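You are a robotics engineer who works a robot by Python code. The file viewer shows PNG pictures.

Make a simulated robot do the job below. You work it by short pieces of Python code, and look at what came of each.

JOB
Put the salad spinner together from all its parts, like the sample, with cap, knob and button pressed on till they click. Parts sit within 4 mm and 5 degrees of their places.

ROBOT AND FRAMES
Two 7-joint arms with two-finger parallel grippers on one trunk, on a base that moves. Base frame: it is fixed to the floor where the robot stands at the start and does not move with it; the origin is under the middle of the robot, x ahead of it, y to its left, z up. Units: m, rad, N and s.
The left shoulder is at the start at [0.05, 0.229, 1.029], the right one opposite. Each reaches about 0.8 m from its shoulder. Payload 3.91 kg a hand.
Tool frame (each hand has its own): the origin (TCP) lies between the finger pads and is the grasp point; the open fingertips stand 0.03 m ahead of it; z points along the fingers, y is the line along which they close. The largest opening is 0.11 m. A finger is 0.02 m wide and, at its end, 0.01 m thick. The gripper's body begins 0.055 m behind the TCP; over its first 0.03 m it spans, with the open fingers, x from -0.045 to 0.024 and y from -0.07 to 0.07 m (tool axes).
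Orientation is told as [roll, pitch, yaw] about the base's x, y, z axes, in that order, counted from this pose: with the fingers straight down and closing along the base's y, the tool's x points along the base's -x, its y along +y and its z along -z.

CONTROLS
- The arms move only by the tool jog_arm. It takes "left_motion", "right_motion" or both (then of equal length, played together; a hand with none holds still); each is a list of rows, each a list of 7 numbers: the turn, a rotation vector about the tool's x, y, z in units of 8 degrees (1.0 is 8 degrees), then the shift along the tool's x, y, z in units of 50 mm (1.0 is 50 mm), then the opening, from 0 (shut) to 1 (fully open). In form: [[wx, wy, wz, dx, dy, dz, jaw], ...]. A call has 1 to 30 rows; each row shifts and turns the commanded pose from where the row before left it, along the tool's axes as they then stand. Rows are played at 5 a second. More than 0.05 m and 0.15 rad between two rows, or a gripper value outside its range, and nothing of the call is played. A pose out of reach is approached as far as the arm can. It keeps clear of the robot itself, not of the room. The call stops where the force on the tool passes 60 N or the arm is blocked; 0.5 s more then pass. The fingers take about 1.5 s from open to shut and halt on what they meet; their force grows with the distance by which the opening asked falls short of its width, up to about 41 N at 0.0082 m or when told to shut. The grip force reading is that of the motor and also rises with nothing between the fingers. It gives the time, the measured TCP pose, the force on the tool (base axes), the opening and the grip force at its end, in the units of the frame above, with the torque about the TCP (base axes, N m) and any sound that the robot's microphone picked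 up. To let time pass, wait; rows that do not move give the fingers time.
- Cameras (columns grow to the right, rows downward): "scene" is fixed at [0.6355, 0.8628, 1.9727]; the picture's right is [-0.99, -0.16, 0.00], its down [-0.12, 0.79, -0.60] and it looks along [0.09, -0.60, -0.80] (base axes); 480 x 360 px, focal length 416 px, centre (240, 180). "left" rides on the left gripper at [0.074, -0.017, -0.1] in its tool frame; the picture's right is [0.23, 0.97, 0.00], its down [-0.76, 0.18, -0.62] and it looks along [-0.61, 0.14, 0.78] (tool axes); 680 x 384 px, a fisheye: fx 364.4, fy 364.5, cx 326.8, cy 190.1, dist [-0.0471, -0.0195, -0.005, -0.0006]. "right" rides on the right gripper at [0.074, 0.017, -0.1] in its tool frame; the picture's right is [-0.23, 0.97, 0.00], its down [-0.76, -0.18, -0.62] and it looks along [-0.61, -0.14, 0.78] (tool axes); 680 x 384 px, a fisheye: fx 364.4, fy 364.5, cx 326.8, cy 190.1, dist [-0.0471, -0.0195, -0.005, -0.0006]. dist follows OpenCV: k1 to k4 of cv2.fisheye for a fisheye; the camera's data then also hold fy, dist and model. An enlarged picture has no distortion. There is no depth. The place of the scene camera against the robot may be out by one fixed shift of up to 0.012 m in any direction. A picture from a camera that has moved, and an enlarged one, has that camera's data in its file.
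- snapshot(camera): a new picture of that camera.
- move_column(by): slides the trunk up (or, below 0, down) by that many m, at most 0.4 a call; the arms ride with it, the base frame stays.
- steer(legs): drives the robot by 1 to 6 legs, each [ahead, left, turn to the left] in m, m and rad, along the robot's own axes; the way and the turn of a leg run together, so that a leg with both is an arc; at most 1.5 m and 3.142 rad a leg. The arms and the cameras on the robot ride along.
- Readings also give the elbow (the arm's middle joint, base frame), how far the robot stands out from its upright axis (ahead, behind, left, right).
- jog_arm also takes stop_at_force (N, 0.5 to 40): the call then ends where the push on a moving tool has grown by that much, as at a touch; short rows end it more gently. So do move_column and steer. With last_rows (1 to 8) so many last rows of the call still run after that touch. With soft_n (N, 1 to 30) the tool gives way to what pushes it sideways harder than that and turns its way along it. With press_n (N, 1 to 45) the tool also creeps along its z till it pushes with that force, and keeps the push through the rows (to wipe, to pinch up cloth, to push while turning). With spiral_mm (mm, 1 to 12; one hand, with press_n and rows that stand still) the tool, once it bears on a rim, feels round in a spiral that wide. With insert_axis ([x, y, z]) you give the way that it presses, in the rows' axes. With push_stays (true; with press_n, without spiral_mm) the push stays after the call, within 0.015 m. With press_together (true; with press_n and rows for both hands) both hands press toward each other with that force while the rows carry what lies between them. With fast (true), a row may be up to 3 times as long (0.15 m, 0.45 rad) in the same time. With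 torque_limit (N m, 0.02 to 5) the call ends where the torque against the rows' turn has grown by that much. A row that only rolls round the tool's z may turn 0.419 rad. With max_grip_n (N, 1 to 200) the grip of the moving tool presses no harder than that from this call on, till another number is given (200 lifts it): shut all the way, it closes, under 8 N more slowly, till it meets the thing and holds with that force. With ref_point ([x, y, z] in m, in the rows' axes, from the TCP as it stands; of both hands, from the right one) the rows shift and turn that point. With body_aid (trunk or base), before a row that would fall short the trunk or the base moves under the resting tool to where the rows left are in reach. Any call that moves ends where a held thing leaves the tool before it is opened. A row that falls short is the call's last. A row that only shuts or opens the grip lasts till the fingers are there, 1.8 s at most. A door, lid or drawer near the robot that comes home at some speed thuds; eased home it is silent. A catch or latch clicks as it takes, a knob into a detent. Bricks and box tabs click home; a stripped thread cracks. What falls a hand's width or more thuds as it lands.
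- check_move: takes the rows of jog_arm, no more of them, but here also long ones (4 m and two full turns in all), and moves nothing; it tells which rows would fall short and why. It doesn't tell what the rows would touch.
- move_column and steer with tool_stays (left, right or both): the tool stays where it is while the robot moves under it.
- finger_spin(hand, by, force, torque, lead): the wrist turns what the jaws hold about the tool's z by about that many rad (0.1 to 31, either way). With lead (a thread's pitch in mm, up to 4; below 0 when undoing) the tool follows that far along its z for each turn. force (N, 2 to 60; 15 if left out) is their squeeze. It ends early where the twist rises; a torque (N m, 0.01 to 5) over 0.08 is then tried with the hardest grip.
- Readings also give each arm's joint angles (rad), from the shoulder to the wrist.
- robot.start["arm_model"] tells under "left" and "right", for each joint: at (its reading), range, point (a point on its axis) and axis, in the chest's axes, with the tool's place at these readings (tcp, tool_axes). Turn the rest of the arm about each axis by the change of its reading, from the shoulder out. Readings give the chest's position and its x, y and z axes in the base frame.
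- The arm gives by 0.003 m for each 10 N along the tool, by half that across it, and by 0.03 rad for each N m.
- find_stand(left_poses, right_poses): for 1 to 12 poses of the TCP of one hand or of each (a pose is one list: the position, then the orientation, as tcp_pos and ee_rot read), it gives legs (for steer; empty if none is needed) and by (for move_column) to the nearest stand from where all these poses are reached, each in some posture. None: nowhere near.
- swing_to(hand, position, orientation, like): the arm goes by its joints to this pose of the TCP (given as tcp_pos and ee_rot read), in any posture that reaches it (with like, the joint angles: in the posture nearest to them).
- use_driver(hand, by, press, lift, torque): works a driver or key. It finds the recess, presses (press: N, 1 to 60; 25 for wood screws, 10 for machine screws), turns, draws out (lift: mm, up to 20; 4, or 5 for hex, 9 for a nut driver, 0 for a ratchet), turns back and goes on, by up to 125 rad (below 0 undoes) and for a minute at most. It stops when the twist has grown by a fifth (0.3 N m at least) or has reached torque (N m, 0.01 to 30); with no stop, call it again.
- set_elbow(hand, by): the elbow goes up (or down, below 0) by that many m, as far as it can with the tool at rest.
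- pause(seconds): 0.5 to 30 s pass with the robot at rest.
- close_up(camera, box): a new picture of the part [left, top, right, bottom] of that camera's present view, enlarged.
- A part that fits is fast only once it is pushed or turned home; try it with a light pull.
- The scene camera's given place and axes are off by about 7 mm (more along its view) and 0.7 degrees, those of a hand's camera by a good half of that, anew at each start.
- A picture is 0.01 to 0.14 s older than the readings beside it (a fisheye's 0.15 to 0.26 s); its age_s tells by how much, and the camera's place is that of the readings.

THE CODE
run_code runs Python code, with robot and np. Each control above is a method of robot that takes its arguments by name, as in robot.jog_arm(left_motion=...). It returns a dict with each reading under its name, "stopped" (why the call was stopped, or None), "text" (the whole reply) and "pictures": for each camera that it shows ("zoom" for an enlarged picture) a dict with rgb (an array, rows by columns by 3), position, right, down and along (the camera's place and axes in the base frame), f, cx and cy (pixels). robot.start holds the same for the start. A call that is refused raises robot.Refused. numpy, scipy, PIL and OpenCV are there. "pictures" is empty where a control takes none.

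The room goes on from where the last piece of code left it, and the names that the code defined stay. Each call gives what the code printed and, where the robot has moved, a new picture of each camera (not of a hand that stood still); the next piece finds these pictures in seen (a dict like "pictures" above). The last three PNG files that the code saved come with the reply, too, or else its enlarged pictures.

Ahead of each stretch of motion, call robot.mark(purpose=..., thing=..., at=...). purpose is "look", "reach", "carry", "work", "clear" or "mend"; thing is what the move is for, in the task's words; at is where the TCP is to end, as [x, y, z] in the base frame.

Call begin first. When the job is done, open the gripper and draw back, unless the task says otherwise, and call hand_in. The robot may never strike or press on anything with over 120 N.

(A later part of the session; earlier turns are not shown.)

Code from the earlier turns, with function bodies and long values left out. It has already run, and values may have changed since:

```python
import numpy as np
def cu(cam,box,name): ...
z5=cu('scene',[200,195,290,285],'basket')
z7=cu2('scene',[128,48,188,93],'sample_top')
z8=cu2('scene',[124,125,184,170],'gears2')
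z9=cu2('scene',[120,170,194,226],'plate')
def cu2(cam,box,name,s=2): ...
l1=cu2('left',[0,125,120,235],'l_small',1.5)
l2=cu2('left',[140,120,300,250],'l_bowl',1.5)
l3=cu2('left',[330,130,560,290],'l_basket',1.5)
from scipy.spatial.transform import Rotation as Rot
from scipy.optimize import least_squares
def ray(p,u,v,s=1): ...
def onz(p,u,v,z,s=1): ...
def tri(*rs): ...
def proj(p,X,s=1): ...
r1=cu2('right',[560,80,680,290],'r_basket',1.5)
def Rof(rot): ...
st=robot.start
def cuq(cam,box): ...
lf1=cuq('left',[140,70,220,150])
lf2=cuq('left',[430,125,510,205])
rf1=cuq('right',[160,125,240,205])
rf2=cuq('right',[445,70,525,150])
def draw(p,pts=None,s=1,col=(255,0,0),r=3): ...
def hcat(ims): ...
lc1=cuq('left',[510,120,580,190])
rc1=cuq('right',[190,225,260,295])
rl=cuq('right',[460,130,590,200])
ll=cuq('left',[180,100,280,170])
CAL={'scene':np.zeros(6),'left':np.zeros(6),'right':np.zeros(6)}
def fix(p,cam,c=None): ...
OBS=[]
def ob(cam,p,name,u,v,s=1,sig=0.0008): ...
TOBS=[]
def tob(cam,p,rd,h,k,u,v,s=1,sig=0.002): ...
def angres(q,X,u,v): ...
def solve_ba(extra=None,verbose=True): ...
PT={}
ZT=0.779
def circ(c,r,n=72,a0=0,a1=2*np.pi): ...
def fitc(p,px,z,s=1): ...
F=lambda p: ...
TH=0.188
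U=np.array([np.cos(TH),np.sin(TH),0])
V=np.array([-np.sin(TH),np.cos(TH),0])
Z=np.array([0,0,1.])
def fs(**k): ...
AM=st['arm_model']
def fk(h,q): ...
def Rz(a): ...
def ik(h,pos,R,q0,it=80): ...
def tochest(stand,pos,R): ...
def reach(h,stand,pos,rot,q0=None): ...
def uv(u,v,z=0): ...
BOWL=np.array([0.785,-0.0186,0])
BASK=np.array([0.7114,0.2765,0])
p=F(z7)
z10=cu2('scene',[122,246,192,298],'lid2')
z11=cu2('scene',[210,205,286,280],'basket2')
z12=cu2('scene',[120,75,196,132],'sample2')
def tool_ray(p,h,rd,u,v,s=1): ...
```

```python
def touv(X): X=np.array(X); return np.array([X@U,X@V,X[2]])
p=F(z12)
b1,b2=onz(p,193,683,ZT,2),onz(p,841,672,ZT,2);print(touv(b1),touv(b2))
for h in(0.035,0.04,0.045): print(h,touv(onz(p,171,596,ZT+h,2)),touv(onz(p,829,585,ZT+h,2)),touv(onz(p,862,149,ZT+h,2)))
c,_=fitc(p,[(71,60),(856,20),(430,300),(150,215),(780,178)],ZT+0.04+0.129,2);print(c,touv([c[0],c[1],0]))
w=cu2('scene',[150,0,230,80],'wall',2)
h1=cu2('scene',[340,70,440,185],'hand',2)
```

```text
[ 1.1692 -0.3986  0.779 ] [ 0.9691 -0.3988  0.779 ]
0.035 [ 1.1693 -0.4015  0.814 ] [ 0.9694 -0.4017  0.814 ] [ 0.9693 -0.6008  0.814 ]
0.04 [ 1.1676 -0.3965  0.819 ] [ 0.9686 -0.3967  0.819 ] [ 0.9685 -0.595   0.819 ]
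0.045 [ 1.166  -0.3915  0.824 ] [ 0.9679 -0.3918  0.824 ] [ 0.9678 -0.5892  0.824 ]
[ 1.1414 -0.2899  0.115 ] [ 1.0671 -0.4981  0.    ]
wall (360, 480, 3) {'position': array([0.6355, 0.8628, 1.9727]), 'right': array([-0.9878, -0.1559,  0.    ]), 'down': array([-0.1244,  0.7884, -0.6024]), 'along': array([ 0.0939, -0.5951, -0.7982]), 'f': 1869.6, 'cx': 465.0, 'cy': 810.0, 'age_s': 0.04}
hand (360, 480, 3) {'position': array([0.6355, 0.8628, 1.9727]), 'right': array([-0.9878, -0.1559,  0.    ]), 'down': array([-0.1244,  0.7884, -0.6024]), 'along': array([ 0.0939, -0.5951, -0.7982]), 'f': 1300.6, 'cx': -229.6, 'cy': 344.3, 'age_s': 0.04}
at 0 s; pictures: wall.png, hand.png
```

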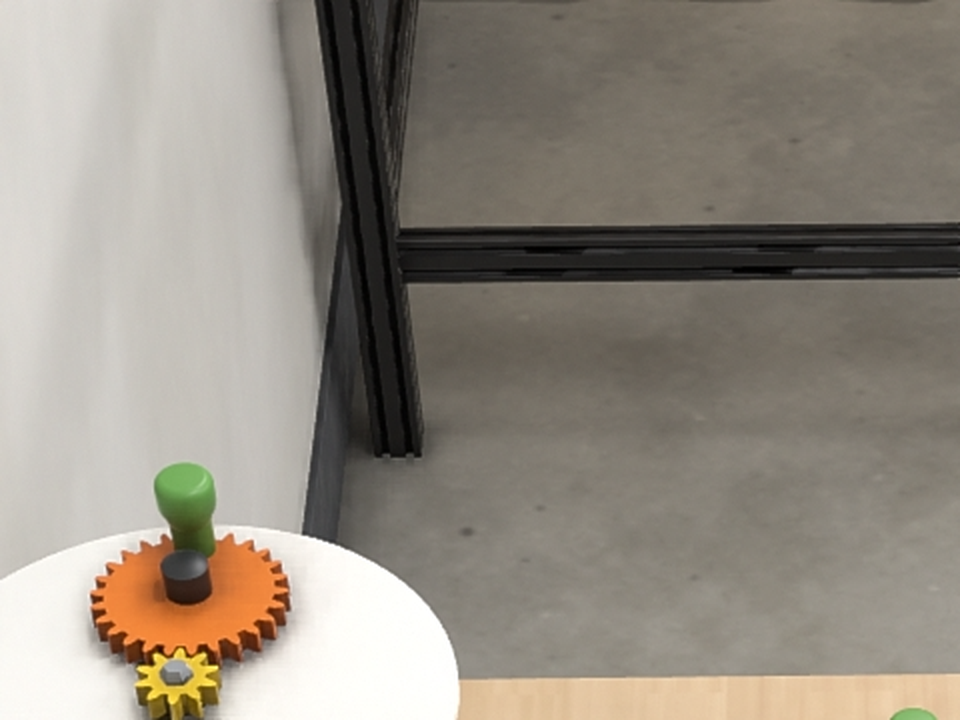

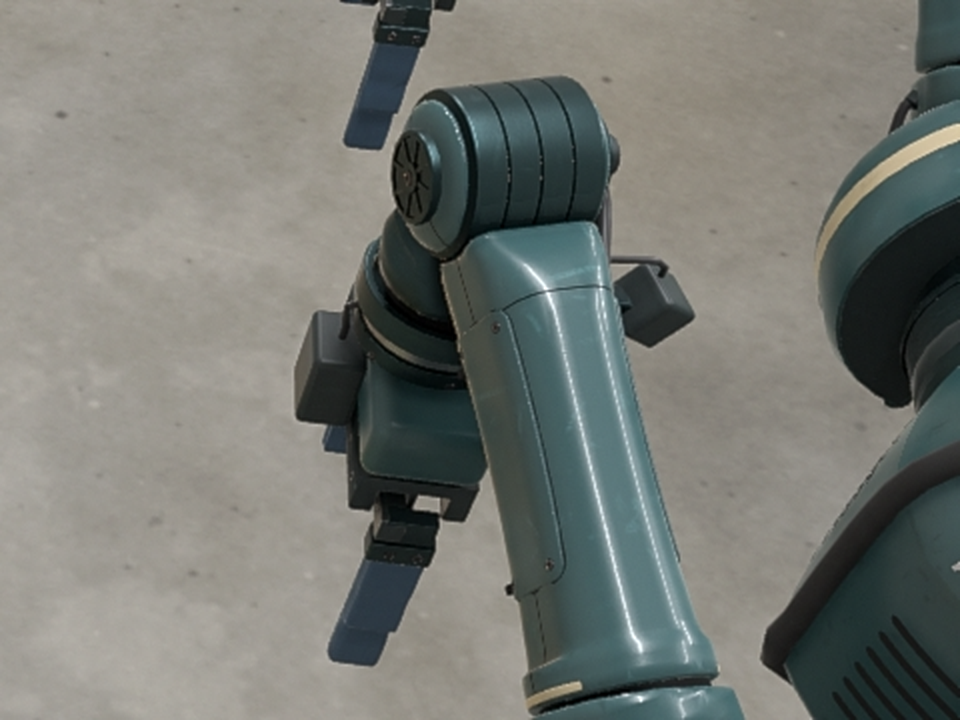

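```python
print(touv(onz(F(w),338,540,0,2)),touv(onz(F(w),352,400,0,2)),touv(onz(F(w),302,533,0.08,2)),touv(onz(F(w),302,533,0.1,2)))
def Rtool(yaw,pitch=0,roll=0): return Rz(yaw)@Rot.from_euler('xyz',[roll,pitch,0]).as_matrix()@np.diag([-1.,1,-1])
PIN=np.array([1.191,-0.119,ZT]);GEAR=np.array([1.0855,-0.067,ZT])
for su,sv,sa,sz in[(0.42,-0.14,-0.28,1.029),(0.42,-0.20,-0.35,1.029),(0.42,-0.24,-0.4,1.029)]:
    stand=[*uv(su,sv)[:2],TH+sa,sz];print('stand',np.array(stand))
    hd=TH+sa;Y=np.array([0,1,0])
    for n,p,R in[('bask left rim',BASK+Y*0.098+Z*0.89,Rtool(0,0,-0.227)),('bask up',BASK+Y*0.098+Z*1.04,Rtool(0,0,-0.227)),('bowl up',BOWL+Y*0.098+Z*1.04,Rtool(0,0,-0.227)),('bowl',BOWL+Y*0.098+Z*0.91,Rtool(0,0,-0.227)),('plate',[1.046,0.13,0.83],Rtool(0)),('plate over',BOWL+Z*0.99,Rtool(0)),('ring',[0.9365,0.4425,0.825],Rtool(0.63)),('lid over',BOWL+V*0.06+Z*1.0,Rtool(TH)),
      ('pinion',PIN-Rtool(TH-0.8,-0.5)[:,2]*0.036,Rtool(TH-0.8,-0.5)),('gear',GEAR+Z*0.032,Rtool(TH-0.4))]:
        print('  ',n,*reach('left',stand,p,R))
    for n,p,R in[('button',PT['button']+Z*0.02,Rtool(0)),('knob',PT['knob']+Z*0.02,Rtool(0)),('axle',BOWL-V*0.055+Z*0.96,Rtool(0)),('socket',BOWL+V*0.06+Z*0.95,Rtool(0))]:
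        print('  R',n,*reach('right',stand,p,R))
```

```text
[ 1.2164 -1.8551  0.    ] [ 1.2178 -2.0475 -0.    ] [ 1.2285 -1.7589  0.08  ] [ 1.2238 -1.7323  0.1   ]
stand [ 0.4388 -0.059  -0.092   1.029 ]
   bask left rim [ 1.5344  2.0317 -1.3838  2.1449 -1.2505  1.6408 -2.9079] 0.0 0.09 [0.4164 0.4606 1.0371]
   bask up [ 1.0137  2.0333 -0.5587  1.9383 -0.9091  1.8775 -2.8651] 0.0 0.13 [0.4356 0.4546 1.1115]
   bowl up [ 2.2299  0.9699 -1.6234  2.0906 -0.9281  1.5854 -1.862 ] 0.0 0.42 [0.6836 0.3938 1.1456]
   bowl [ 1.8481  1.058  -1.6194  2.2981 -1.2876  1.4038 -1.8098] 0.0 0.22 [0.6961 0.4086 1.0744]
   plate [ 1.6553  0.5715 -1.7647  1.1234 -1.4422  1.4686 -2.5113] 0.0 0.49 [0.7931 0.2901 1.048 ]
   plate over [ 2.2116  0.5176 -1.7475  1.9994 -1.0044  1.4915 -1.6414] 0.0 0.51 [0.747  0.2794 1.193 ]
   ring [ 1.6038  1.3068 -1.6604  1.3009 -1.5472  1.5174 -2.4267] 0.0 0.49 [0.6363 0.448  1.0305]
   lid over [ 2.2655  0.7198 -1.7534  2.1197 -0.9832  1.5547 -1.5156] 0.0 0.39 [0.7176 0.3356 1.1837]
   pinion [ 1.466  -0.2372 -1.5182  0.0582 -1.522   0.9964 -3.002 ] 0.0882 0.0 [0.795  0.0454 0.999 ]
   gear [ 1.5238 -0.2725 -1.601   0.0349 -1.5539  1.5214 -2.9539] 0.0121 0.0 [0.7918 0.0352 1.0146]
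  R button [-0.5138  1.9564  0.277   2.2872 -1.4816  1.1536 -2.385 ] 0.0 0.23 [ 0.5175 -0.5827  1.1255]
  R knob [-0.8879  2.1688  0.577   1.6375 -1.2043  1.1718 -2.8305] 0.0 0.17 [ 0.5968 -0.5547  1.1318]
  R axle [-1.0727  2.5656  1.4444  1.8644 -1.1056  1.443  -1.6884] 0.1413 0.0 [ 0.6916 -0.4652  1.1561]
  R socket [-1.0667  2.5656  1.464   1.8273 -1.103   1.3403 -1.4749] 0.275 0.0 [ 0.6907 -0.4651  1.1579]
stand [ 0.45  -0.118 -0.162  1.029]
   bask left rim [ 1.7758  2.1824 -1.5032  1.9917 -1.3479  1.8344 -3.002 ] 0.0342 0.0 [0.4226 0.3873 0.9974]
   bask up [ 1.2835  2.1022 -0.7924  1.7927 -1.0311  2.0071 -3.002 ] 0.0169 0.0 [0.4474 0.3926 1.0835]
   bowl up [ 2.263   1.2589 -1.583   2.1807 -0.9132  1.7459 -1.9203] 0.0 0.26 [0.6698 0.3709 1.1017]
   bowl [ 1.737   1.4057 -1.4643  2.4007 -1.2641  1.5217 -1.9607] 0.0 0.11 [0.6534 0.3874 1.0428]
   plate [ 1.6678  0.8492 -1.7605  1.2949 -1.4771  1.4761 -2.5447] 0.0 0.46 [0.7877 0.2816 1.0465]
   plate over [ 2.2556  0.8105 -1.7548  2.1935 -1.0073  1.5675 -1.6421] 0.0 0.32 [0.7468 0.2795 1.1703]
   ring [ 1.5274  1.4557 -1.5682  1.194  -1.5606  1.5312 -2.6118] 0.0 0.39 [0.6402 0.3927 1.0266]
   lid over [ 2.3197  1.0274 -1.7559  2.2732 -0.9827  1.678  -1.5501] 0.0 0.24 [0.7079 0.3305 1.1469]
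   pinion [ 1.4909  0.22   -1.5965  0.6668 -1.5847  0.9826 -3.002 ] 0.0425 0.0 [0.8459 0.0981 1.004 ]
   gear [ 1.5795  0.2691 -1.7163  0.8262 -1.4674  1.4713 -2.6404] 0.0 0.36 [0.8466 0.1134 1.0287]
  R button [-0.7778  2.2215  0.5588  2.3377 -1.4467  1.0339 -2.1564] 0.0 0.18 [ 0.5714 -0.6133  1.1569]
  R knob [-0.9516  2.3374  0.6676  1.7222 -1.1824  1.1184 -2.6692] 0.0 0.2 [ 0.6167 -0.5948  1.1462]
  R axle [-1.0531  2.5656  1.4634  1.826  -1.0827  1.3744 -1.6116] 0.2392 0.0 [ 0.6711 -0.5403  1.1611]
  R socket [-1.0292  2.5656  1.4819  1.8134 -1.0865  1.2646 -1.3999] 0.3679 0.0 [ 0.6678 -0.5398  1.1671]
stand [ 0.4575 -0.1573 -0.212   1.029 ]
   bask left rim [ 1.8752  2.2568 -1.5042  1.8616 -1.435   1.9518 -3.002 ] 0.0791 0.0 [0.4385 0.3394 0.976 ]
   bask up [ 1.3592  2.159  -0.8629  1.6565 -1.1139  2.0071 -3.002 ] 0.0717 0.0 [0.4609 0.3487 1.0752]
   bowl up [ 2.1916  1.449  -1.4363  2.2104 -0.9045  1.8915 -1.9643] 0.0 0.12 [0.6629 0.3451 1.0645]
   bowl [ 1.4771  1.6584 -1.1892  2.4353 -1.2239  1.5568 -2.1209] 0.0 0.08 [0.6121 0.3612 1.0372]
   plate [ 1.6652  1.0302 -1.7418  1.3736 -1.5055  1.4922 -2.5932] 0.0 0.41 [0.7803 0.269  1.0422]
   plate over [ 2.2922  1.0251 -1.7501  2.3014 -1.0021  1.6561 -1.6627] 0.0 0.21 [0.7409 0.2766 1.1437]
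   ring [ 1.467   1.534  -1.5114  1.0817 -1.5534  1.5298 -2.7525] 0.0 0.25 [0.6502 0.3516 1.0269]
   lid over [ 2.3476  1.2503 -1.7237  2.3492 -0.9785  1.8088 -1.5891] 0.0 0.16 [0.6984 0.3197 1.1084]
   pinion [ 1.5128  0.4708 -1.6471  0.9426 -1.595   0.9588 -3.002 ] 0.0155 0.0 [0.8588 0.1163 1.0109]
   gear [ 1.6048  0.5013 -1.7421  1.0656 -1.4693  1.4499 -2.5862] 0.0 0.42 [0.8572 0.1256 1.0351]
  R button [-0.9035  2.3828  0.7294  2.3417 -1.4387  1.0128 -2.0113] 0.0 0.17 [ 0.6041 -0.6314  1.1622]
  R knob [-1.007   2.4493  0.7598  1.7525 -1.1856  1.1085 -2.562 ] 0.0 0.12 [ 0.6308 -0.6204  1.149 ]
  R axle [-1.0289  2.5656  1.4763  1.8168 -1.0672  1.3217 -1.56  ] 0.3021 0.0 [ 0.6539 -0.5894  1.1671]
  R socket [-0.9886  2.5656  1.495   1.8173 -1.0718  1.2036 -1.3516] 0.4278 0.0 [ 0.6481 -0.5882  1.1766]
at 0 s; pictures: none, as the robot has not moved
```

```python
robot.mark(purpose='reach',thing='basket',at=[0.69,0.37,0.89])
rd=robot.steer(legs=[[0.435,-0.033,-0.03]])
print(rd['text'])
```

```text
t: 2.9
left_tcp_pos: [0.835, 0.0317, 1.115]
left_ee_rot: [0.001, 0.001, -0.051]
left_wrist_force: [0.4, 0.0, 0.7]
left_torque: [0.0, 0.02, 0.02]
left_finger_gap: 0.1099
left_grip_force: 0.1
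left_joint angles: [2.063, 0.438, -1.332, 1.518, -1.105, 2.011, -1.899]
left_elbow: [0.7431, 0.2831, 1.1686]
right_tcp_pos: [0.7877, -0.3565, 1.0627]
right_ee_rot: [0.001, 0.0, -0.051]
right_wrist_force: [0.4, 0.4, 0.4]
right_torque: [0.03, 0.02, 0.0]
right_finger_gap: 0.1099
right_grip_force: 0.0
right_joint angles: [-0.262, 2.309, 0.604, 1.829, -0.824, 1.59, -2.55]
right_elbow: [0.5227, -0.4989, 1.2324]
trunk travel left (down, up): [-0.249, 0.254]
robot x, y, heading: [0.4272, -0.0444, -0.054]
stands out: [0.451, 0.295, 0.41, 0.525]
chest position: [0.4255, -0.0423, 1.029]
chest axes: [[0.9987, -0.0511, -0.0001], [0.0511, 0.9987, 0.0001], [0.0001, -0.0001, 1.0]]
at 3 s; pictures: scene, right, left
```

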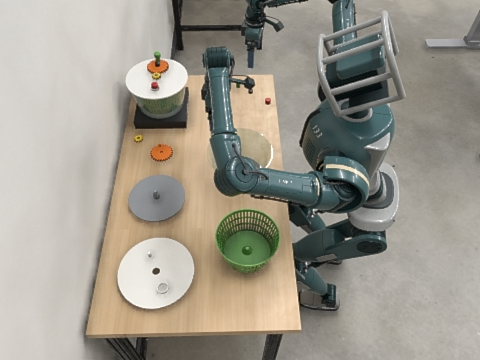

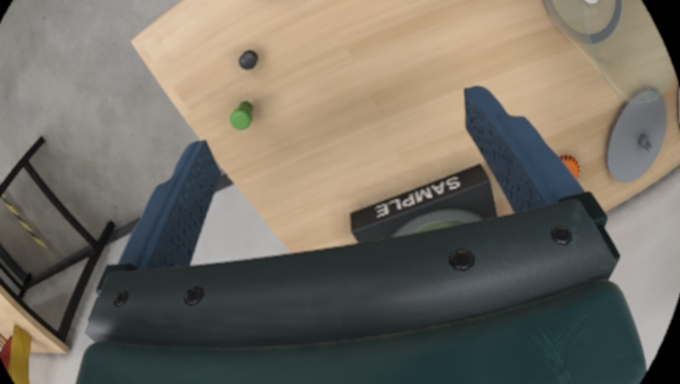

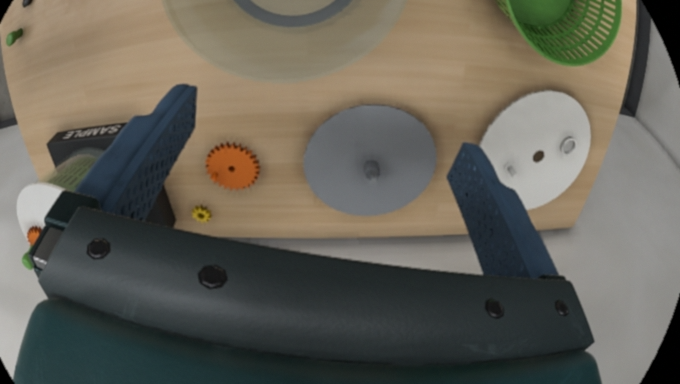

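```python
rd1=rd
for h in('left','right'):
    p=seen[h];R=Rof(rd[h+'_ee_rot']);t=np.array(rd[h+'_tcp_pos'])
    print(R.T@(p['position']-t),R.T@p['right'],R.T@p['down'],R.T@p['along'])
a1=cuq('left',[180,135,275,230]);a2=cuq('left',[295,85,445,235]);a3=cuq('left',[490,110,590,210]);a4=cuq('left',[340,138,404,202])
hcat([draw(a1),draw(a2)]).save('a.png');hcat([draw(a3),draw(a4)]).save('b.png')
a5=cuq('right',[120,10,270,140]);a6=cuq('right',[540,0,630,60])
hcat([draw(a5),draw(a6)]).save('c.png')
```

```text
[ 0.0759 -0.0152 -0.1012] [0.2289 0.9734 0.0034] [-0.7602  0.1809 -0.624 ] [-0.608   0.1403  0.7814]
[ 0.0728  0.0157 -0.1017] [-0.226   0.9741 -0.0005] [-0.7621 -0.1772 -0.6228] [-0.6068 -0.1404  0.7824]
at 3 s; pictures: a.png, b.png, c.png
```

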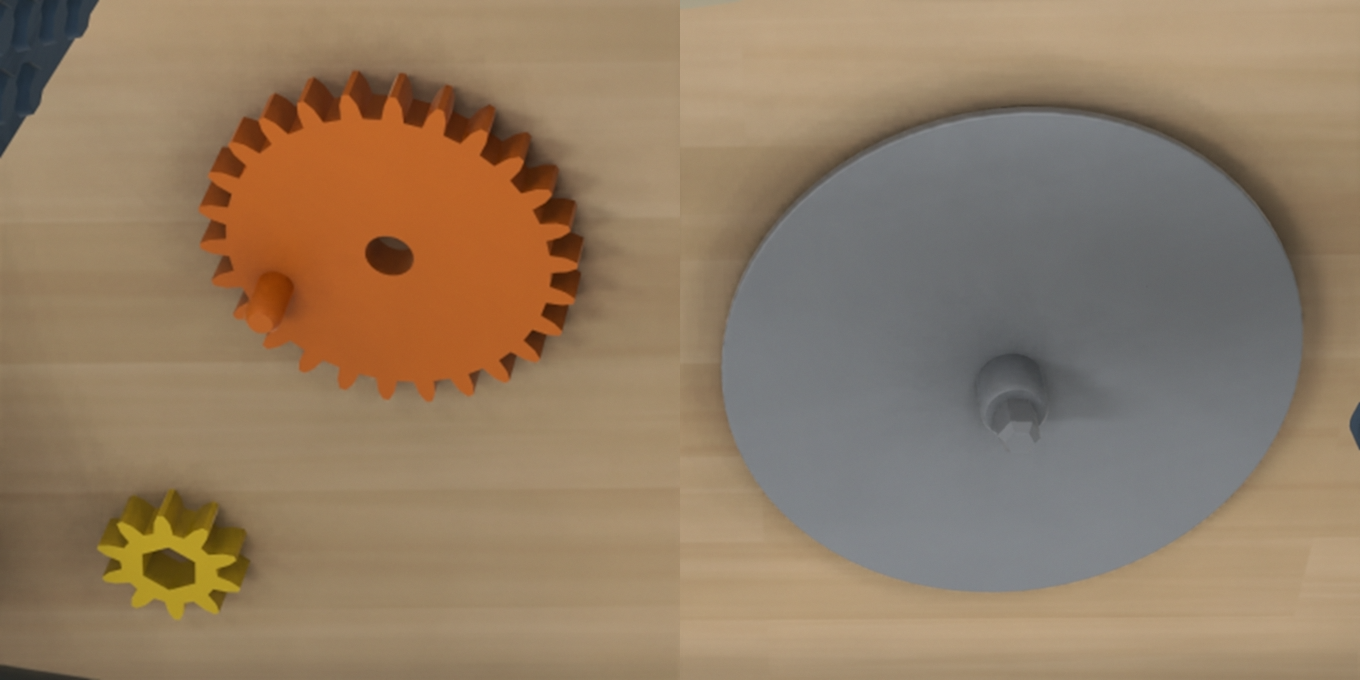

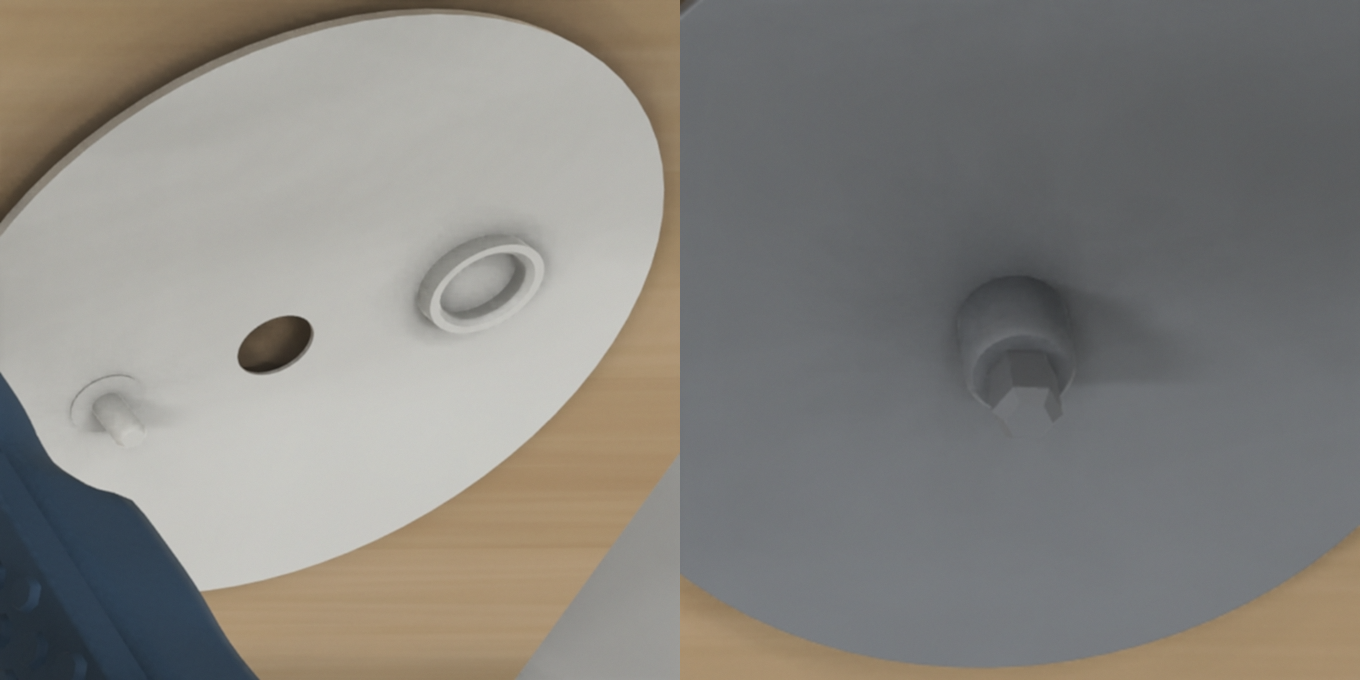

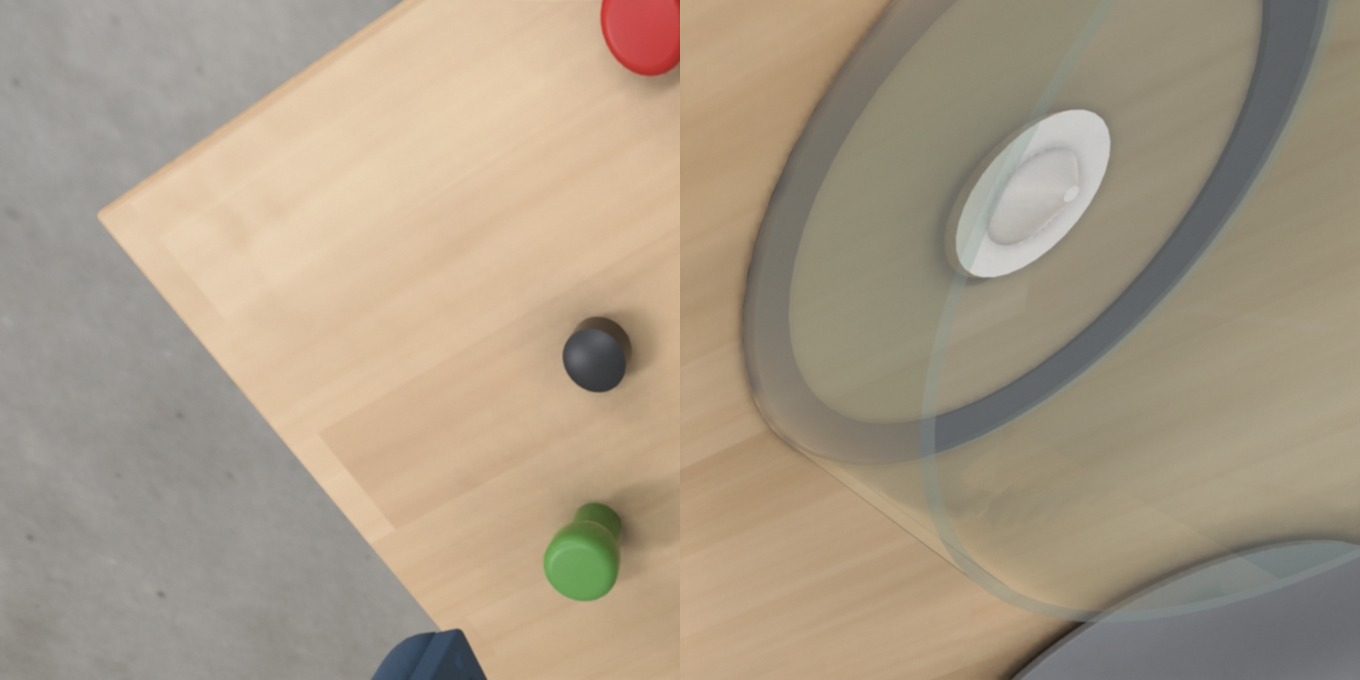

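```python
def orth(M):
    U_,_,Vt=np.linalg.svd(M);return U_@Vt
MOUNT={'left':(orth(np.array([[0.2275,0.9738,0],[-0.7615,0.178,-0.6232],[-0.6068,0.1418,0.7821]]).T),np.array([0.0742,-0.0162,-0.1006])),
       'right':(orth(np.array([[-0.2275,0.9738,0],[-0.7615,-0.178,-0.6232],[-0.6068,-0.1418,0.7821]]).T),np.array([0.0742,0.0162,-0.1006]))}
def cam2tool(p,h):
    M=orth(np.stack([p['right'],p['down'],p['along']],1));R=M@MOUNT[h][0].T
    return np.array(p['position'])-R@MOUNT[h][1],R
def fkbase(rd,h):
    p,R,_,_=fk(h,rd[h+'_joint angles']);C=orth(np.array(rd['chest axes']).T)
    return C@p+np.array(rd['chest position']),C@orth(R)
def rpy(R): return Rot.from_matrix(R@np.diag([-1.,1,-1])).as_euler('xyz')
for r_,pp in((st,st['pictures']),(rd1,seen)):
    for h in('left','right'):
        a,b=cam2tool(pp[h],h);c,d=fkbase(r_,h)
        print(h,np.array(r_[h+'_tcp_pos'])-c,a-c,np.array(r_[h+'_ee_rot'])-rpy(d),rpy(b)-rpy(d))
ob('left',a1,'pinion',169,568);ob('scene',z8,'pinion',230.5,208.5,2)
ob('left',a1,'gear',389.5,255.5);ob('scene',z8,'gear',599.5,430,2)
ob('left',a1,'crank',259,323,sig=0.0012);ob('scene',z8,'crank',567,305,2)
ob('left',a4,'shaft',346,412);ob('scene',z9,'shaft',459.5,271,2)
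ob('left',a3,'lidhole',275.5,345);ob('scene',z10,'lidhole',468,347.5,2)
ob('left',a3,'ring',487.5,289);ob('scene',z10,'ring',557.5,570,2)
ob('left',a3,'axle',132,437,sig=0.0012);ob('scene',z10,'axle',370,100,2)
ob('left',a3,'washer',108,403,sig=0.0012);ob('scene',z10,'washer',385,142,2)
ob('right',a5,'C',97,215);ob('right',a5,'cap',594,360);ob('right',a5,'knob',579,570)
ob('right',a6,'pin',391,193.5);ob('right',a6,'disc',353,194)
def vkey(cam,p): return (cam,)+tuple(np.round(p['position'],4))
VIEW={}
def fixv(p,cam): return fix(p,cam,CAL[cam]+VIEW.get(vkey(cam,p),np.zeros(6)))
def solve_ba(extra=None,verbose=True):
    names=sorted({o[2] for o in OBS});views=sorted({vkey(o[0],o[1]) for o in OBS if o[0]!='scene'})
    x0=[CAL['scene'],CAL['left'],CAL['right'],np.zeros(4)]
    for n in names:
        if n in PT: x0.append(PT[n])
        else:
            o=[o for o in OBS if o[2]==n][0]; x0.append(onz(fix(o[1],o[0]),o[3],o[4],0.8))
    x0=np.concatenate(x0+[np.zeros(6*len(views))]);nv=22+3*len(names)
    def camray(p,u,v):
        o,d=ray(p,u,v);M=np.stack([p['right'],p['down'],p['along']],1);c=np.linalg.solve(M,d);return c/np.linalg.norm(c)
    O=[(cam,vkey(cam,p),orth(np.stack([p['right'],p['down'],p['along']],1)),np.array(p['position']),n,camray(p,u,v),sig) for cam,p,n,u,v,sig in OBS]
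    T=[]
    for cam,p,R,t,k,gap,u,v,sig in TOBS:
        if cam!='scene': t,R=cam2tool(p,cam)
        T.append((cam,orth(np.stack([p['right'],p['down'],p['along']],1)),np.array(p['position']),R,t,k,gap,camray(p,u,v),sig if cam=='scene' else 0.002))
    def unpack(x):
        return {'scene':x[:6],'left':x[6:12],'right':x[12:18]},x[18:22],{n:x[22+3*i:25+3*i] for i,n in enumerate(names)},{k:x[nv+6*i:nv+6*i+6] for i,k in enumerate(views)}
    def e(M,o,c,X,d):
        w=M.T@(X-o)-c[3:];a=np.cross(c[:3],w);w=w-a+0.5*np.cross(c[:3],a);return w/np.linalg.norm(w)-d
    def res(x):
        C,g,P,W=unpack(x);r=[]
        r+=list(C['scene'][:3]/0.012)+list(C['scene'][3:]/np.array([.009,.009,.014]))
        for h in('left','right'): r+=list(C[h][:3]/0.007)+list(C[h][3:]/np.array([.003,.003,.006]))
        r+=list(g/np.array([.0005,.0007,.0007,.003]))
        for cam,k,M,o,n,d,sig in O: r+=list(e(M,o,C[cam]+W.get(k,0),P[n],d)/sig)
        for cam,M,o,R,t,k,gap,d,sig in T:
            X=t+R@np.array([k[0]*(0.01+g[0]),k[1]*(gap/2+g[1]+k[2]*(0.007+g[3])),0.03+g[2]])
            r+=list(e(M,o,C[cam],X,d)/sig)
        for k in W: r+=list(W[k][:3]/0.002)+list(W[k][3:]/0.001)
        for a in 'ABC': r+=list((P[a]-P[a+'b'])[:2]/0.0005)
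        r+=[(P['A'][2]-P[b][2])/.0003 for b in 'BC']+[(P['Ab'][2]-P[b+'b'][2])/.0003 for b in 'BC']
        r.append((P['B']-P['A'])@(P['C']-P['A'])/0.0005)
        if extra: r+=extra(P)
        return np.array(r)
    s=least_squares(res,x0,x_scale=0.01,loss='soft_l1',f_scale=2,max_nfev=12)
    C,g,P,W=unpack(s.x);CAL.update(C);PT.update(P);VIEW.update(W)
    sd=np.sqrt(np.diag(np.linalg.pinv(s.jac.T@s.jac)));Cs,gs,Ps,_=unpack(sd)
    if verbose:
        print('cost',s.cost,'g',g)
        for k in C: print(k,C[k],Cs[k])
        for k in P: print(k,P[k],Ps[k])
        for k in W: print(k[0],np.array(k[1:]),W[k])
        print('big',[(o[0],o[4],round(float(np.linalg.norm(s.fun[22+3*i:25+3*i])),1)) for i,o in enumerate(O) if np.linalg.norm(s.fun[22+3*i:25+3*i])>1.5])
    return s
s=solve_ba()
```

```text
left [-0.0004  0.0001 -0.0004] [-0.0002  0.0021 -0.0001] [-0.0007 -0.002   0.0004] [ 0.0006 -0.0009  0.0003]
right [ 0.0008  0.0007 -0.0001] [ 0.0015  0.0004 -0.001 ] [ 0.0017 -0.0014 -0.001 ] [-0.0019 -0.0006 -0.0008]
left [-0.0008 -0.0007 -0.0004] [-0.0023  0.0002  0.0004] [ 0.0002 -0.0001 -0.0014] [-0.0029 -0.0018 -0.    ]
right [-0.001  -0.0002 -0.0012] [ 0.0003 -0.0006 -0.0001] [-0.0014 -0.0005 -0.0008] [-0.0008 -0.0001  0.0007]
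cost 14.651903857140434 g [-0.0003  0.0007 -0.      0.0025]
scene [-0.0062 -0.0014 -0.0079 -0.0049  0.0158  0.0029] [0.0026 0.0029 0.0023 0.004  0.0035 0.0042]
left [-0.0032 -0.0044  0.0004 -0.0024  0.0006  0.0056] [0.004  0.0028 0.0019 0.0005 0.0007 0.0014]
right [ 0.0014  0.0015 -0.0037 -0.0028  0.0026  0.0001] [0.0039 0.0041 0.0021 0.0007 0.0007 0.0015]
A [0.5238 0.4918 0.778 ] [0.0014 0.0021 0.0023]
Ab [0.5239 0.4919 0.7475] [0.0015 0.0021 0.0023]
B [1.1135 0.6043 0.778 ] [0.0032 0.0026 0.0023]
Bb [1.1135 0.6044 0.7475] [0.0032 0.0027 0.0024]
C [ 0.7301 -0.5889  0.778 ] [0.0016 0.0024 0.0023]
Cb [ 0.7301 -0.5889  0.7475] [0.0017 0.0024 0.0023]
L1 [0.6092 0.05   0.7495] [0.0018 0.0012 0.0037]
L2 [0.6091 0.0503 0.7705] [0.0018 0.0012 0.0036]
axle [1.0019 0.3493 0.8125] [0.0023 0.0021 0.003 ]
button [ 0.7303 -0.4068  0.796 ] [0.0021 0.0033 0.0033]
cap [ 0.8086 -0.4556  0.7921] [0.0016 0.0017 0.0028]
cone [0.7105 0.2768 0.799 ] [0.0016 0.0016 0.0024]
crank [ 1.0978 -0.0923  0.8029] [0.0032 0.0025 0.0044]
disc [ 0.7834 -0.0179  0.7902] [0.0015 0.0013 0.0023]
gear [ 1.0844 -0.0668  0.7899] [0.003  0.0022 0.0043]
knob [ 0.8663 -0.4827  0.8136] [0.0019 0.0019 0.0029]
lidhole [0.97   0.394  0.7915] [0.0023 0.0022 0.003 ]
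pin [ 0.7843 -0.0173  0.8042] [0.0015 0.0014 0.0023]
pinion [ 1.1898 -0.1195  0.7901] [0.0037 0.0028 0.0045]
ring [0.9348 0.4429 0.7983] [0.0022 0.0023 0.003 ]
shaft [1.0401 0.1298 0.8273] [0.0026 0.0016 0.0035]
washer [1.0018 0.3497 0.7925] [0.0024 0.0021 0.0031]
left [0.3313 0.0808 1.2157] [ 0.0005 -0.0007 -0.0007 -0.001  -0.0002  0.0001]
left [0.7585 0.0203 1.2163] [-0.0008 -0.0001  0.0007  0.0002  0.0005  0.0005]
right [ 0.3058 -0.2789  1.1634] [ 0.0003  0.0003 -0.0007  0.0001 -0.0002 -0.    ]
right [ 0.7158 -0.3372  1.1644] [ 0.0001 -0.0002  0.0007 -0.0003  0.0004 -0.0008]
big [('scene', 'shaft', 3.4)]
at 3 s; pictures: none, as the robot has not moved
```

```python
from scipy.spatial.transform import Slerp
LOG=[];STAND=[0];LAST={}
def log(r):
    r['_stand']=STAND[0];LOG.append({k:v for k,v in r.items() if k not in('pictures','text','arm_model')});LAST.clear();LAST.update(LOG[-1]);return r
log(st);STAND[0]=1;log(rd1)
def chest(rd):
    c=np.array(rd['chest position']);L=[np.array(r['chest position']) for r in LOG if r['_stand']==rd['_stand']]
    xy=np.mean([l[:2] for l in L if np.linalg.norm(l[:2]-c[:2])<0.0025],0);z=np.mean([l[2] for l in L if abs(l[2]-c[2])<0.0015])
    return np.r_[xy,z],orth(np.array(rd['chest axes']).T)
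def fkb(rd,h):
    p,R,_,_=fk(h,rd[h+'_joint angles']);c,C=chest(rd);return C@p+c,C@orth(R),C
def est(h,rd=None):
    rd=LAST if rd is None else rd
    Q=[];Y=[];seen_=set()
    for r in LOG:
        key=tuple(r[h+'_tcp_pos'])
        if key in seen_: continue
        seen_.add(key)
        p,R,C=fkb(r,h);Q.append(r[h+'_joint angles'])
        Y.append(np.r_[C.T@(np.array(r[h+'_tcp_pos'])-p),C.T@Rot.from_matrix(Rof(r[h+'_ee_rot'])@R.T).as_rotvec()])
    Q=np.array(Q);Y=np.array(Y);q=np.array(rd[h+'_joint angles'])
    k=lambda A,B:np.exp(-((A[:,None]-B[None])**2).sum(2)/(2*1.5**2))
    y=(k(q[None],Q)@np.linalg.solve(k(Q,Q)+0.07*np.eye(len(Q)),Y))[0]
    p,R,C=fkb(rd,h);p=p+C@y[:3];R=Rot.from_rotvec(C@y[3:]).as_matrix()@R
    # blend a little of the direct reading
    p=0.75*p+0.25*np.array(rd[h+'_tcp_pos']);R=Rot.from_rotvec(0.25*Rot.from_matrix(Rof(rd[h+'_ee_rot'])@R.T).as_rotvec()).as_matrix()@R
    return p,R
def repose(p,h,rd=None):
    t,R=est(h,rd);M=R@MOUNT[h][0];p['position']=t+R@MOUNT[h][1];p['right'],p['down'],p['along']=M.T;p['_t']=t;p['_R']=R;return p
for p in(l1,l2,l3,lf1,lf2,lc1,ll): repose(p,'left',LOG[0])
for p in(r1,rf1,rf2,rc1,rl): repose(p,'right',LOG[0])
for p in(a1,a2,a3,a4): repose(p,'left',LOG[1])
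for p in(a5,a6): repose(p,'right',LOG[1])
def zoom(cam,box):
    p=cuq(cam,[int(round(b)) for b in box])
    return p if cam=='scene' else repose(p,cam)
def camnow(cam):
    p=dict(st['pictures'][cam]);return fix(p if cam=='scene' else repose(p,cam),cam)
def zoomat(cam,X,half):
    u,v=proj(camnow(cam),X)[0];W,H=(480,360) if cam=='scene' else (680,384)
    hv=half*0.75 if cam=='scene' else half
    u=min(max(u,half),W-half);v=min(max(v,hv),H-hv)
    return zoom(cam,[u-half,v-hv,u+half,v+hv])
JAW={'left':1.0,'right':1.0}
def plan(h,wps,jaw=None,v=0.04,w=0.12,blend=0.05,start=None,ramp=3,jaw_span=(0,1),nmin=1):
    p0,R0=est(h) if start is None else start
    P=[p0]+[np.array(a,float) for a,b in wps];Rs=[R0]
    for a,b in wps: Rs.append(Rs[-1] if b is None else b)
    n=len(P)-1
    rv=[Rot.from_matrix(R@R0.T).as_rotvec() for R in Rs]
    X=np.array([np.r_[p/v,r/w] for p,r in zip(P,rv)])
    D=[X[0]]
    for i in range(1,n):
        l1_=np.linalg.norm(P[i]-P[i-1]);l2_=np.linalg.norm(P[i+1]-P[i])
        a=X[i]+(X[i-1]-X[i])*min(0.5,blend/max(l1_,1e-6));b=X[i]+(X[i+1]-X[i])*min(0.5,blend/max(l2_,1e-6))
        for t in np.linspace(0,1,12): D.append((1-t)**2*a+2*t*(1-t)*X[i]+t*t*b)
    D.append(X[-1]);D=np.array(D);d=np.diff(D,axis=0)
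    S_=np.r_[0,np.cumsum(np.maximum(np.linalg.norm(d[:,:3],axis=1),np.linalg.norm(d[:,3:],axis=1))+1e-9)]
    N=nmin
    while True:
        sp=np.minimum(1,np.minimum(np.arange(1,N+1),np.arange(N,0,-1))/ramp)
        if sp.sum()>=S_[-1]: break
        N+=1
    ss=np.cumsum(sp)/sp.sum()*S_[-1];rows=[];p,R=p0,R0;j0=JAW[h];j1=j0 if jaw is None else jaw/0.11
    for i,s_ in enumerate(ss):
        x=np.array([np.interp(s_,S_,D[:,k]) for k in range(6)]);pn=x[:3]*v;Rn=Rot.from_rotvec(x[3:]*w).as_matrix()@R0
        f=np.clip(((i+1)/N-jaw_span[0])/(jaw_span[1]-jaw_span[0]),0,1)
        rows.append([*map(float,Rot.from_matrix(R.T@Rn).as_rotvec()/np.radians(8)),*map(float,R.T@(pn-p)/0.05),float(np.clip(j0+(j1-j0)*f,0,1))]);p,R=pn,Rn
    return rows
def show(r,h):
    p,R=est(h)
    print('t',r['t'],'stopped',r['stopped'],'| est',p,rpy(R),'| read',r[h+'_tcp_pos'],'F',r[h+'_wrist_force'],'T',r[h+'_torque'],'gap',r[h+'_finger_gap'],'grip',r[h+'_grip_force'],'q',r[h+'_joint angles'],'elbow',r[h+'_elbow'],'chest',r['chest position'])
    for k in r:
        if k not in st and k!='_stand': print('   ',k,r[k])
def jog(h,rows,**k):
    r=log(robot.jog_arm(**{h+'_motion':rows},**k));JAW[h]=rows[-1][6];show(r,h);return r
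def chk(h,rows): print(len(rows),'rows:',robot.check_move(**{h+'_motion':rows})['text'])
def still(h,n=1,jaw=None): return [[0,0,0,0,0,0,JAW[h] if jaw is None else jaw/0.11]]*n
OBS[:]=[o if not(o[2]=='shaft' and o[0]=='left') else o[:5]+(0.003,) for o in OBS]
s=solve_ba()
ZT=PT['A'][2]
for z in(0.872,0.876,0.88): print('basket rim',z,fitc(F(z11),[(166,315),(790,315),(480,36),(480,587)],z,2),fitc(fixv(l3,'left'),[(30,657),(290,517),(506,655),(480,728),(130,555),(450,560)],z,1.5))
BASK=np.r_[PT['cone'][:2],0]
yaw=0.2;Rb=Rtool(yaw,0,-0.227);rh=Rz(yaw)@[0,1,0]
rimpt=BASK+rh*0.095+Z*0.876
gb=rimpt-Rb[:,2]*(0.03-0.017)
rows=plan('left',[(gb-Rb[:,2]*0.13,Rb),(gb-Rb[:,2]*0.045,Rb)],jaw=0.035)
chk('left',rows)
```

```text
cost 7.732855250072756 g [-0.0003  0.0008  0.      0.0022]
scene [-0.0081  0.0002 -0.0094 -0.0072  0.014   0.002 ] [0.0026 0.0029 0.0023 0.004  0.0035 0.0041]
left [-0.0025 -0.0007  0.0003 -0.0029  0.0006  0.0056] [0.004  0.0028 0.0019 0.0005 0.0007 0.0014]
right [ 0.0009  0.0028 -0.0043 -0.003   0.0025  0.0001] [0.0038 0.0041 0.0021 0.0007 0.0007 0.0015]
A [0.523  0.4924 0.7777] [0.0014 0.0021 0.0023]
Ab [0.523  0.4924 0.7472] [0.0014 0.0021 0.0023]
B [1.1132 0.6054 0.7777] [0.0032 0.0026 0.0023]
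Bb [1.1132 0.6054 0.7472] [0.0032 0.0026 0.0023]
C [ 0.7298 -0.5875  0.7777] [0.0016 0.0023 0.0023]
Cb [ 0.7298 -0.5875  0.7472] [0.0016 0.0024 0.0023]
L1 [0.6065 0.0499 0.7532] [0.0018 0.0011 0.0037]
L2 [0.6064 0.0502 0.774 ] [0.0018 0.0011 0.0036]
axle [1.0017 0.3504 0.8128] [0.0023 0.002  0.003 ]
button [ 0.7299 -0.4054  0.796 ] [0.002  0.0033 0.0032]
cap [ 0.8083 -0.4547  0.7915] [0.0016 0.0017 0.0028]
cone [0.7103 0.277  0.7984] [0.0016 0.0015 0.0024]
crank [ 1.0969 -0.0906  0.8029] [0.0031 0.0024 0.0043]
disc [ 0.783  -0.0177  0.79  ] [0.0015 0.0013 0.0023]
gear [ 1.0837 -0.0654  0.7895] [0.0029 0.0022 0.0042]
knob [ 0.866  -0.4818  0.8127] [0.0019 0.0019 0.0029]
lidhole [0.9696 0.3952 0.792 ] [0.0023 0.0021 0.003 ]
pin [ 0.784  -0.017   0.8038] [0.0014 0.0014 0.0023]
pinion [ 1.1889 -0.1177  0.7893] [0.0036 0.0027 0.0044]
ring [0.9344 0.444  0.7991] [0.0022 0.0022 0.0029]
shaft [1.0436 0.1314 0.8229] [0.0025 0.0019 0.0035]
washer [1.0015 0.3508 0.7929] [0.0023 0.002  0.0031]
left [0.3309 0.0786 1.2154] [-0.      0.     -0.0006 -0.0003  0.0001  0.0001]
left [0.7603 0.0195 1.2156] [-0.0002  0.      0.0002 -0.      0.0001  0.0001]
right [ 0.3044 -0.2792  1.1639] [ 0.0002  0.0006 -0.0006  0.0002 -0.0001  0.    ]
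right [ 0.7151 -0.3365  1.1638] [ 0.     -0.0003  0.0002 -0.0003  0.0002 -0.0004]
big []
basket rim 0.872 (array([0.7102, 0.2752, 0.0964]), np.float64(8.836091974573357e-05)) (array([0.7146, 0.2794, 0.0975]), np.float64(0.000529373127330271))
basket rim 0.876 (array([0.7099, 0.2774, 0.0961]), np.float64(8.803685173855436e-05)) (array([0.7102, 0.277 , 0.0963]), np.float64(0.0005231344513646347))
basket rim 0.88 (array([0.7097, 0.2796, 0.0957]), np.float64(8.771278389116399e-05)) (array([0.7057, 0.2746, 0.0952]), np.float64(0.000516895775249826))
14 rows: left hand would fall short: row 9, 10, 11 (row 9: joint 1, 6 at its end (1 is at the shoulder); short by 0.011 m and 0.0 rad; another posture of the arm reaches the last pose; with body_aid the robot looks for a place from which the rows are in reach)
at 3 s; pictures: scene
```

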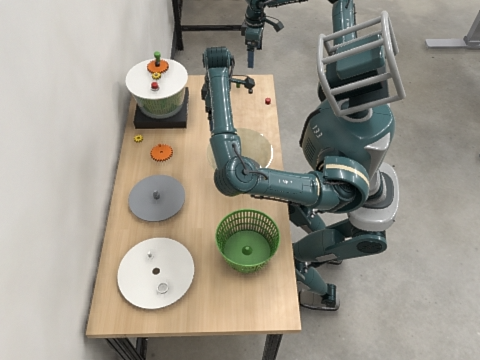

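```python
def longrows(h,wps,start=None):
    p,R=est(h) if start is None else start;rows=[]
    for pn,Rn in wps:
        pn=np.array(pn,float);Rn=R if Rn is None else Rn
        rows.append([*map(float,Rot.from_matrix(R.T@Rn).as_rotvec()/np.radians(8)),*map(float,R.T@(pn-p)/0.05),JAW[h]]);p,R=pn,Rn
    return rows
BOWL=np.array([0.7835,-0.0174,0])
dB=BOWL-BASK
Rmid=Rtool(0.08,0,-0.11)
wp=[([0.78,0.22,0.995],Rmid),(gb-Rb[:,2]*0.075,Rb),(gb-Rb[:,2]*0.04,Rb)]
chk('left',plan('left',wp,jaw=0.035))
chk('left',longrows('left',wp+[(gb,Rb),(gb+Z*0.15+dB*0.15,Rb),(gb+Z*0.15+dB,Rb),(gb+Z*0.02+dB,Rb),(gb+Z*0.08+dB,Rb),([1.044,0.131,0.92],Rtool(0)),([1.044,0.131,0.825],Rtool(0)),([1.044,0.131,0.9],Rtool(0)),(BOWL+Z*0.99,Rtool(0)),(BOWL+Z*0.92,Rtool(0)),(BOWL+Z*0.99,Rtool(0)),([0.934,0.444,0.9],Rtool(0.62)),([0.934,0.444,0.823],Rtool(0.62))]))
```

```text
14 rows: every row is in reach
16 rows: every row is in reach
at 3 s; pictures: scene
```

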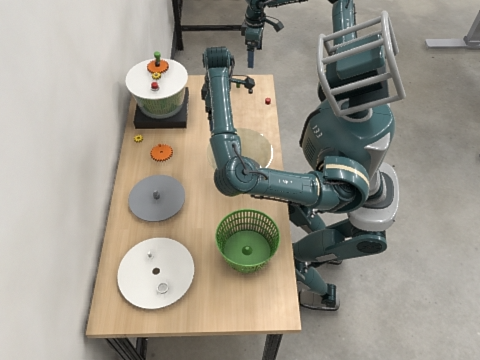

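```python
robot.mark(purpose='reach',thing='basket',at=gb.tolist())
r=jog('left',plan('left',wp,jaw=0.035))
print(wp[-1][0],rpy(Rb));print(r['text'])
b1=zoom('left',[60,0,400,260])
draw(fix(b1,'left'),circ(BASK+Z*0.876,0.0962),1.5).save('a.png')
```

```text
t 6.0 stopped None | est [0.6913 0.3818 0.9273] [-0.2301 -0.004   0.2011] | read [0.6913, 0.3818, 0.9274] F [0.3, 0.5, 0.1] T [-0.01, -0.03, -0.01] gap 0.0349 grip 0.0 q [1.955, 1.955, -1.543, 2.169, -1.258, 1.85, -2.585] elbow [0.4113, 0.4839, 0.9918] chest [0.4259, -0.0423, 1.0295]
    left joints allow a turn about the tool's z of [0.349, -5.585]
[0.6891 0.3818 0.9276] [-0.227  0.     0.2  ]
t: 6.0
left_tcp_pos: [0.6913, 0.3818, 0.9274]
left_ee_rot: [-0.23, -0.004, 0.201]
left_wrist_force: [0.3, 0.5, 0.1]
left_torque: [-0.01, -0.03, -0.01]
left_finger_gap: 0.0349
left_grip_force: 0.0
left_joint angles: [1.955, 1.955, -1.543, 2.169, -1.258, 1.85, -2.585]
left_elbow: [0.4113, 0.4839, 0.9918]
right_tcp_pos: [0.7882, -0.3566, 1.0628]
right_ee_rot: [0.001, 0.0, -0.051]
right_wrist_force: [-0.9, -0.2, -0.2]
right_torque: [-0.01, 0.0, -0.02]
right_finger_gap: 0.1099
right_grip_force: 0.0
right_joint angles: [-0.262, 2.309, 0.602, 1.829, -0.826, 1.588, -2.55]
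right_elbow: [0.5235, -0.497, 1.2356]
left joints allow a turn about the tool's z of: [0.349, -5.585]
trunk travel left (down, up): [-0.249, 0.254]
robot x, y, heading: [0.4277, -0.0444, -0.054]
stands out: [0.426, 0.295, 0.577, 0.526]
chest position: [0.4259, -0.0423, 1.0295]
chest axes: [[0.9987, -0.0512, -0.0001], [0.0512, 0.9987, 0.0], [0.0001, 0.0, 1.0]]
at 6 s; pictures: scene, left, a.png
```

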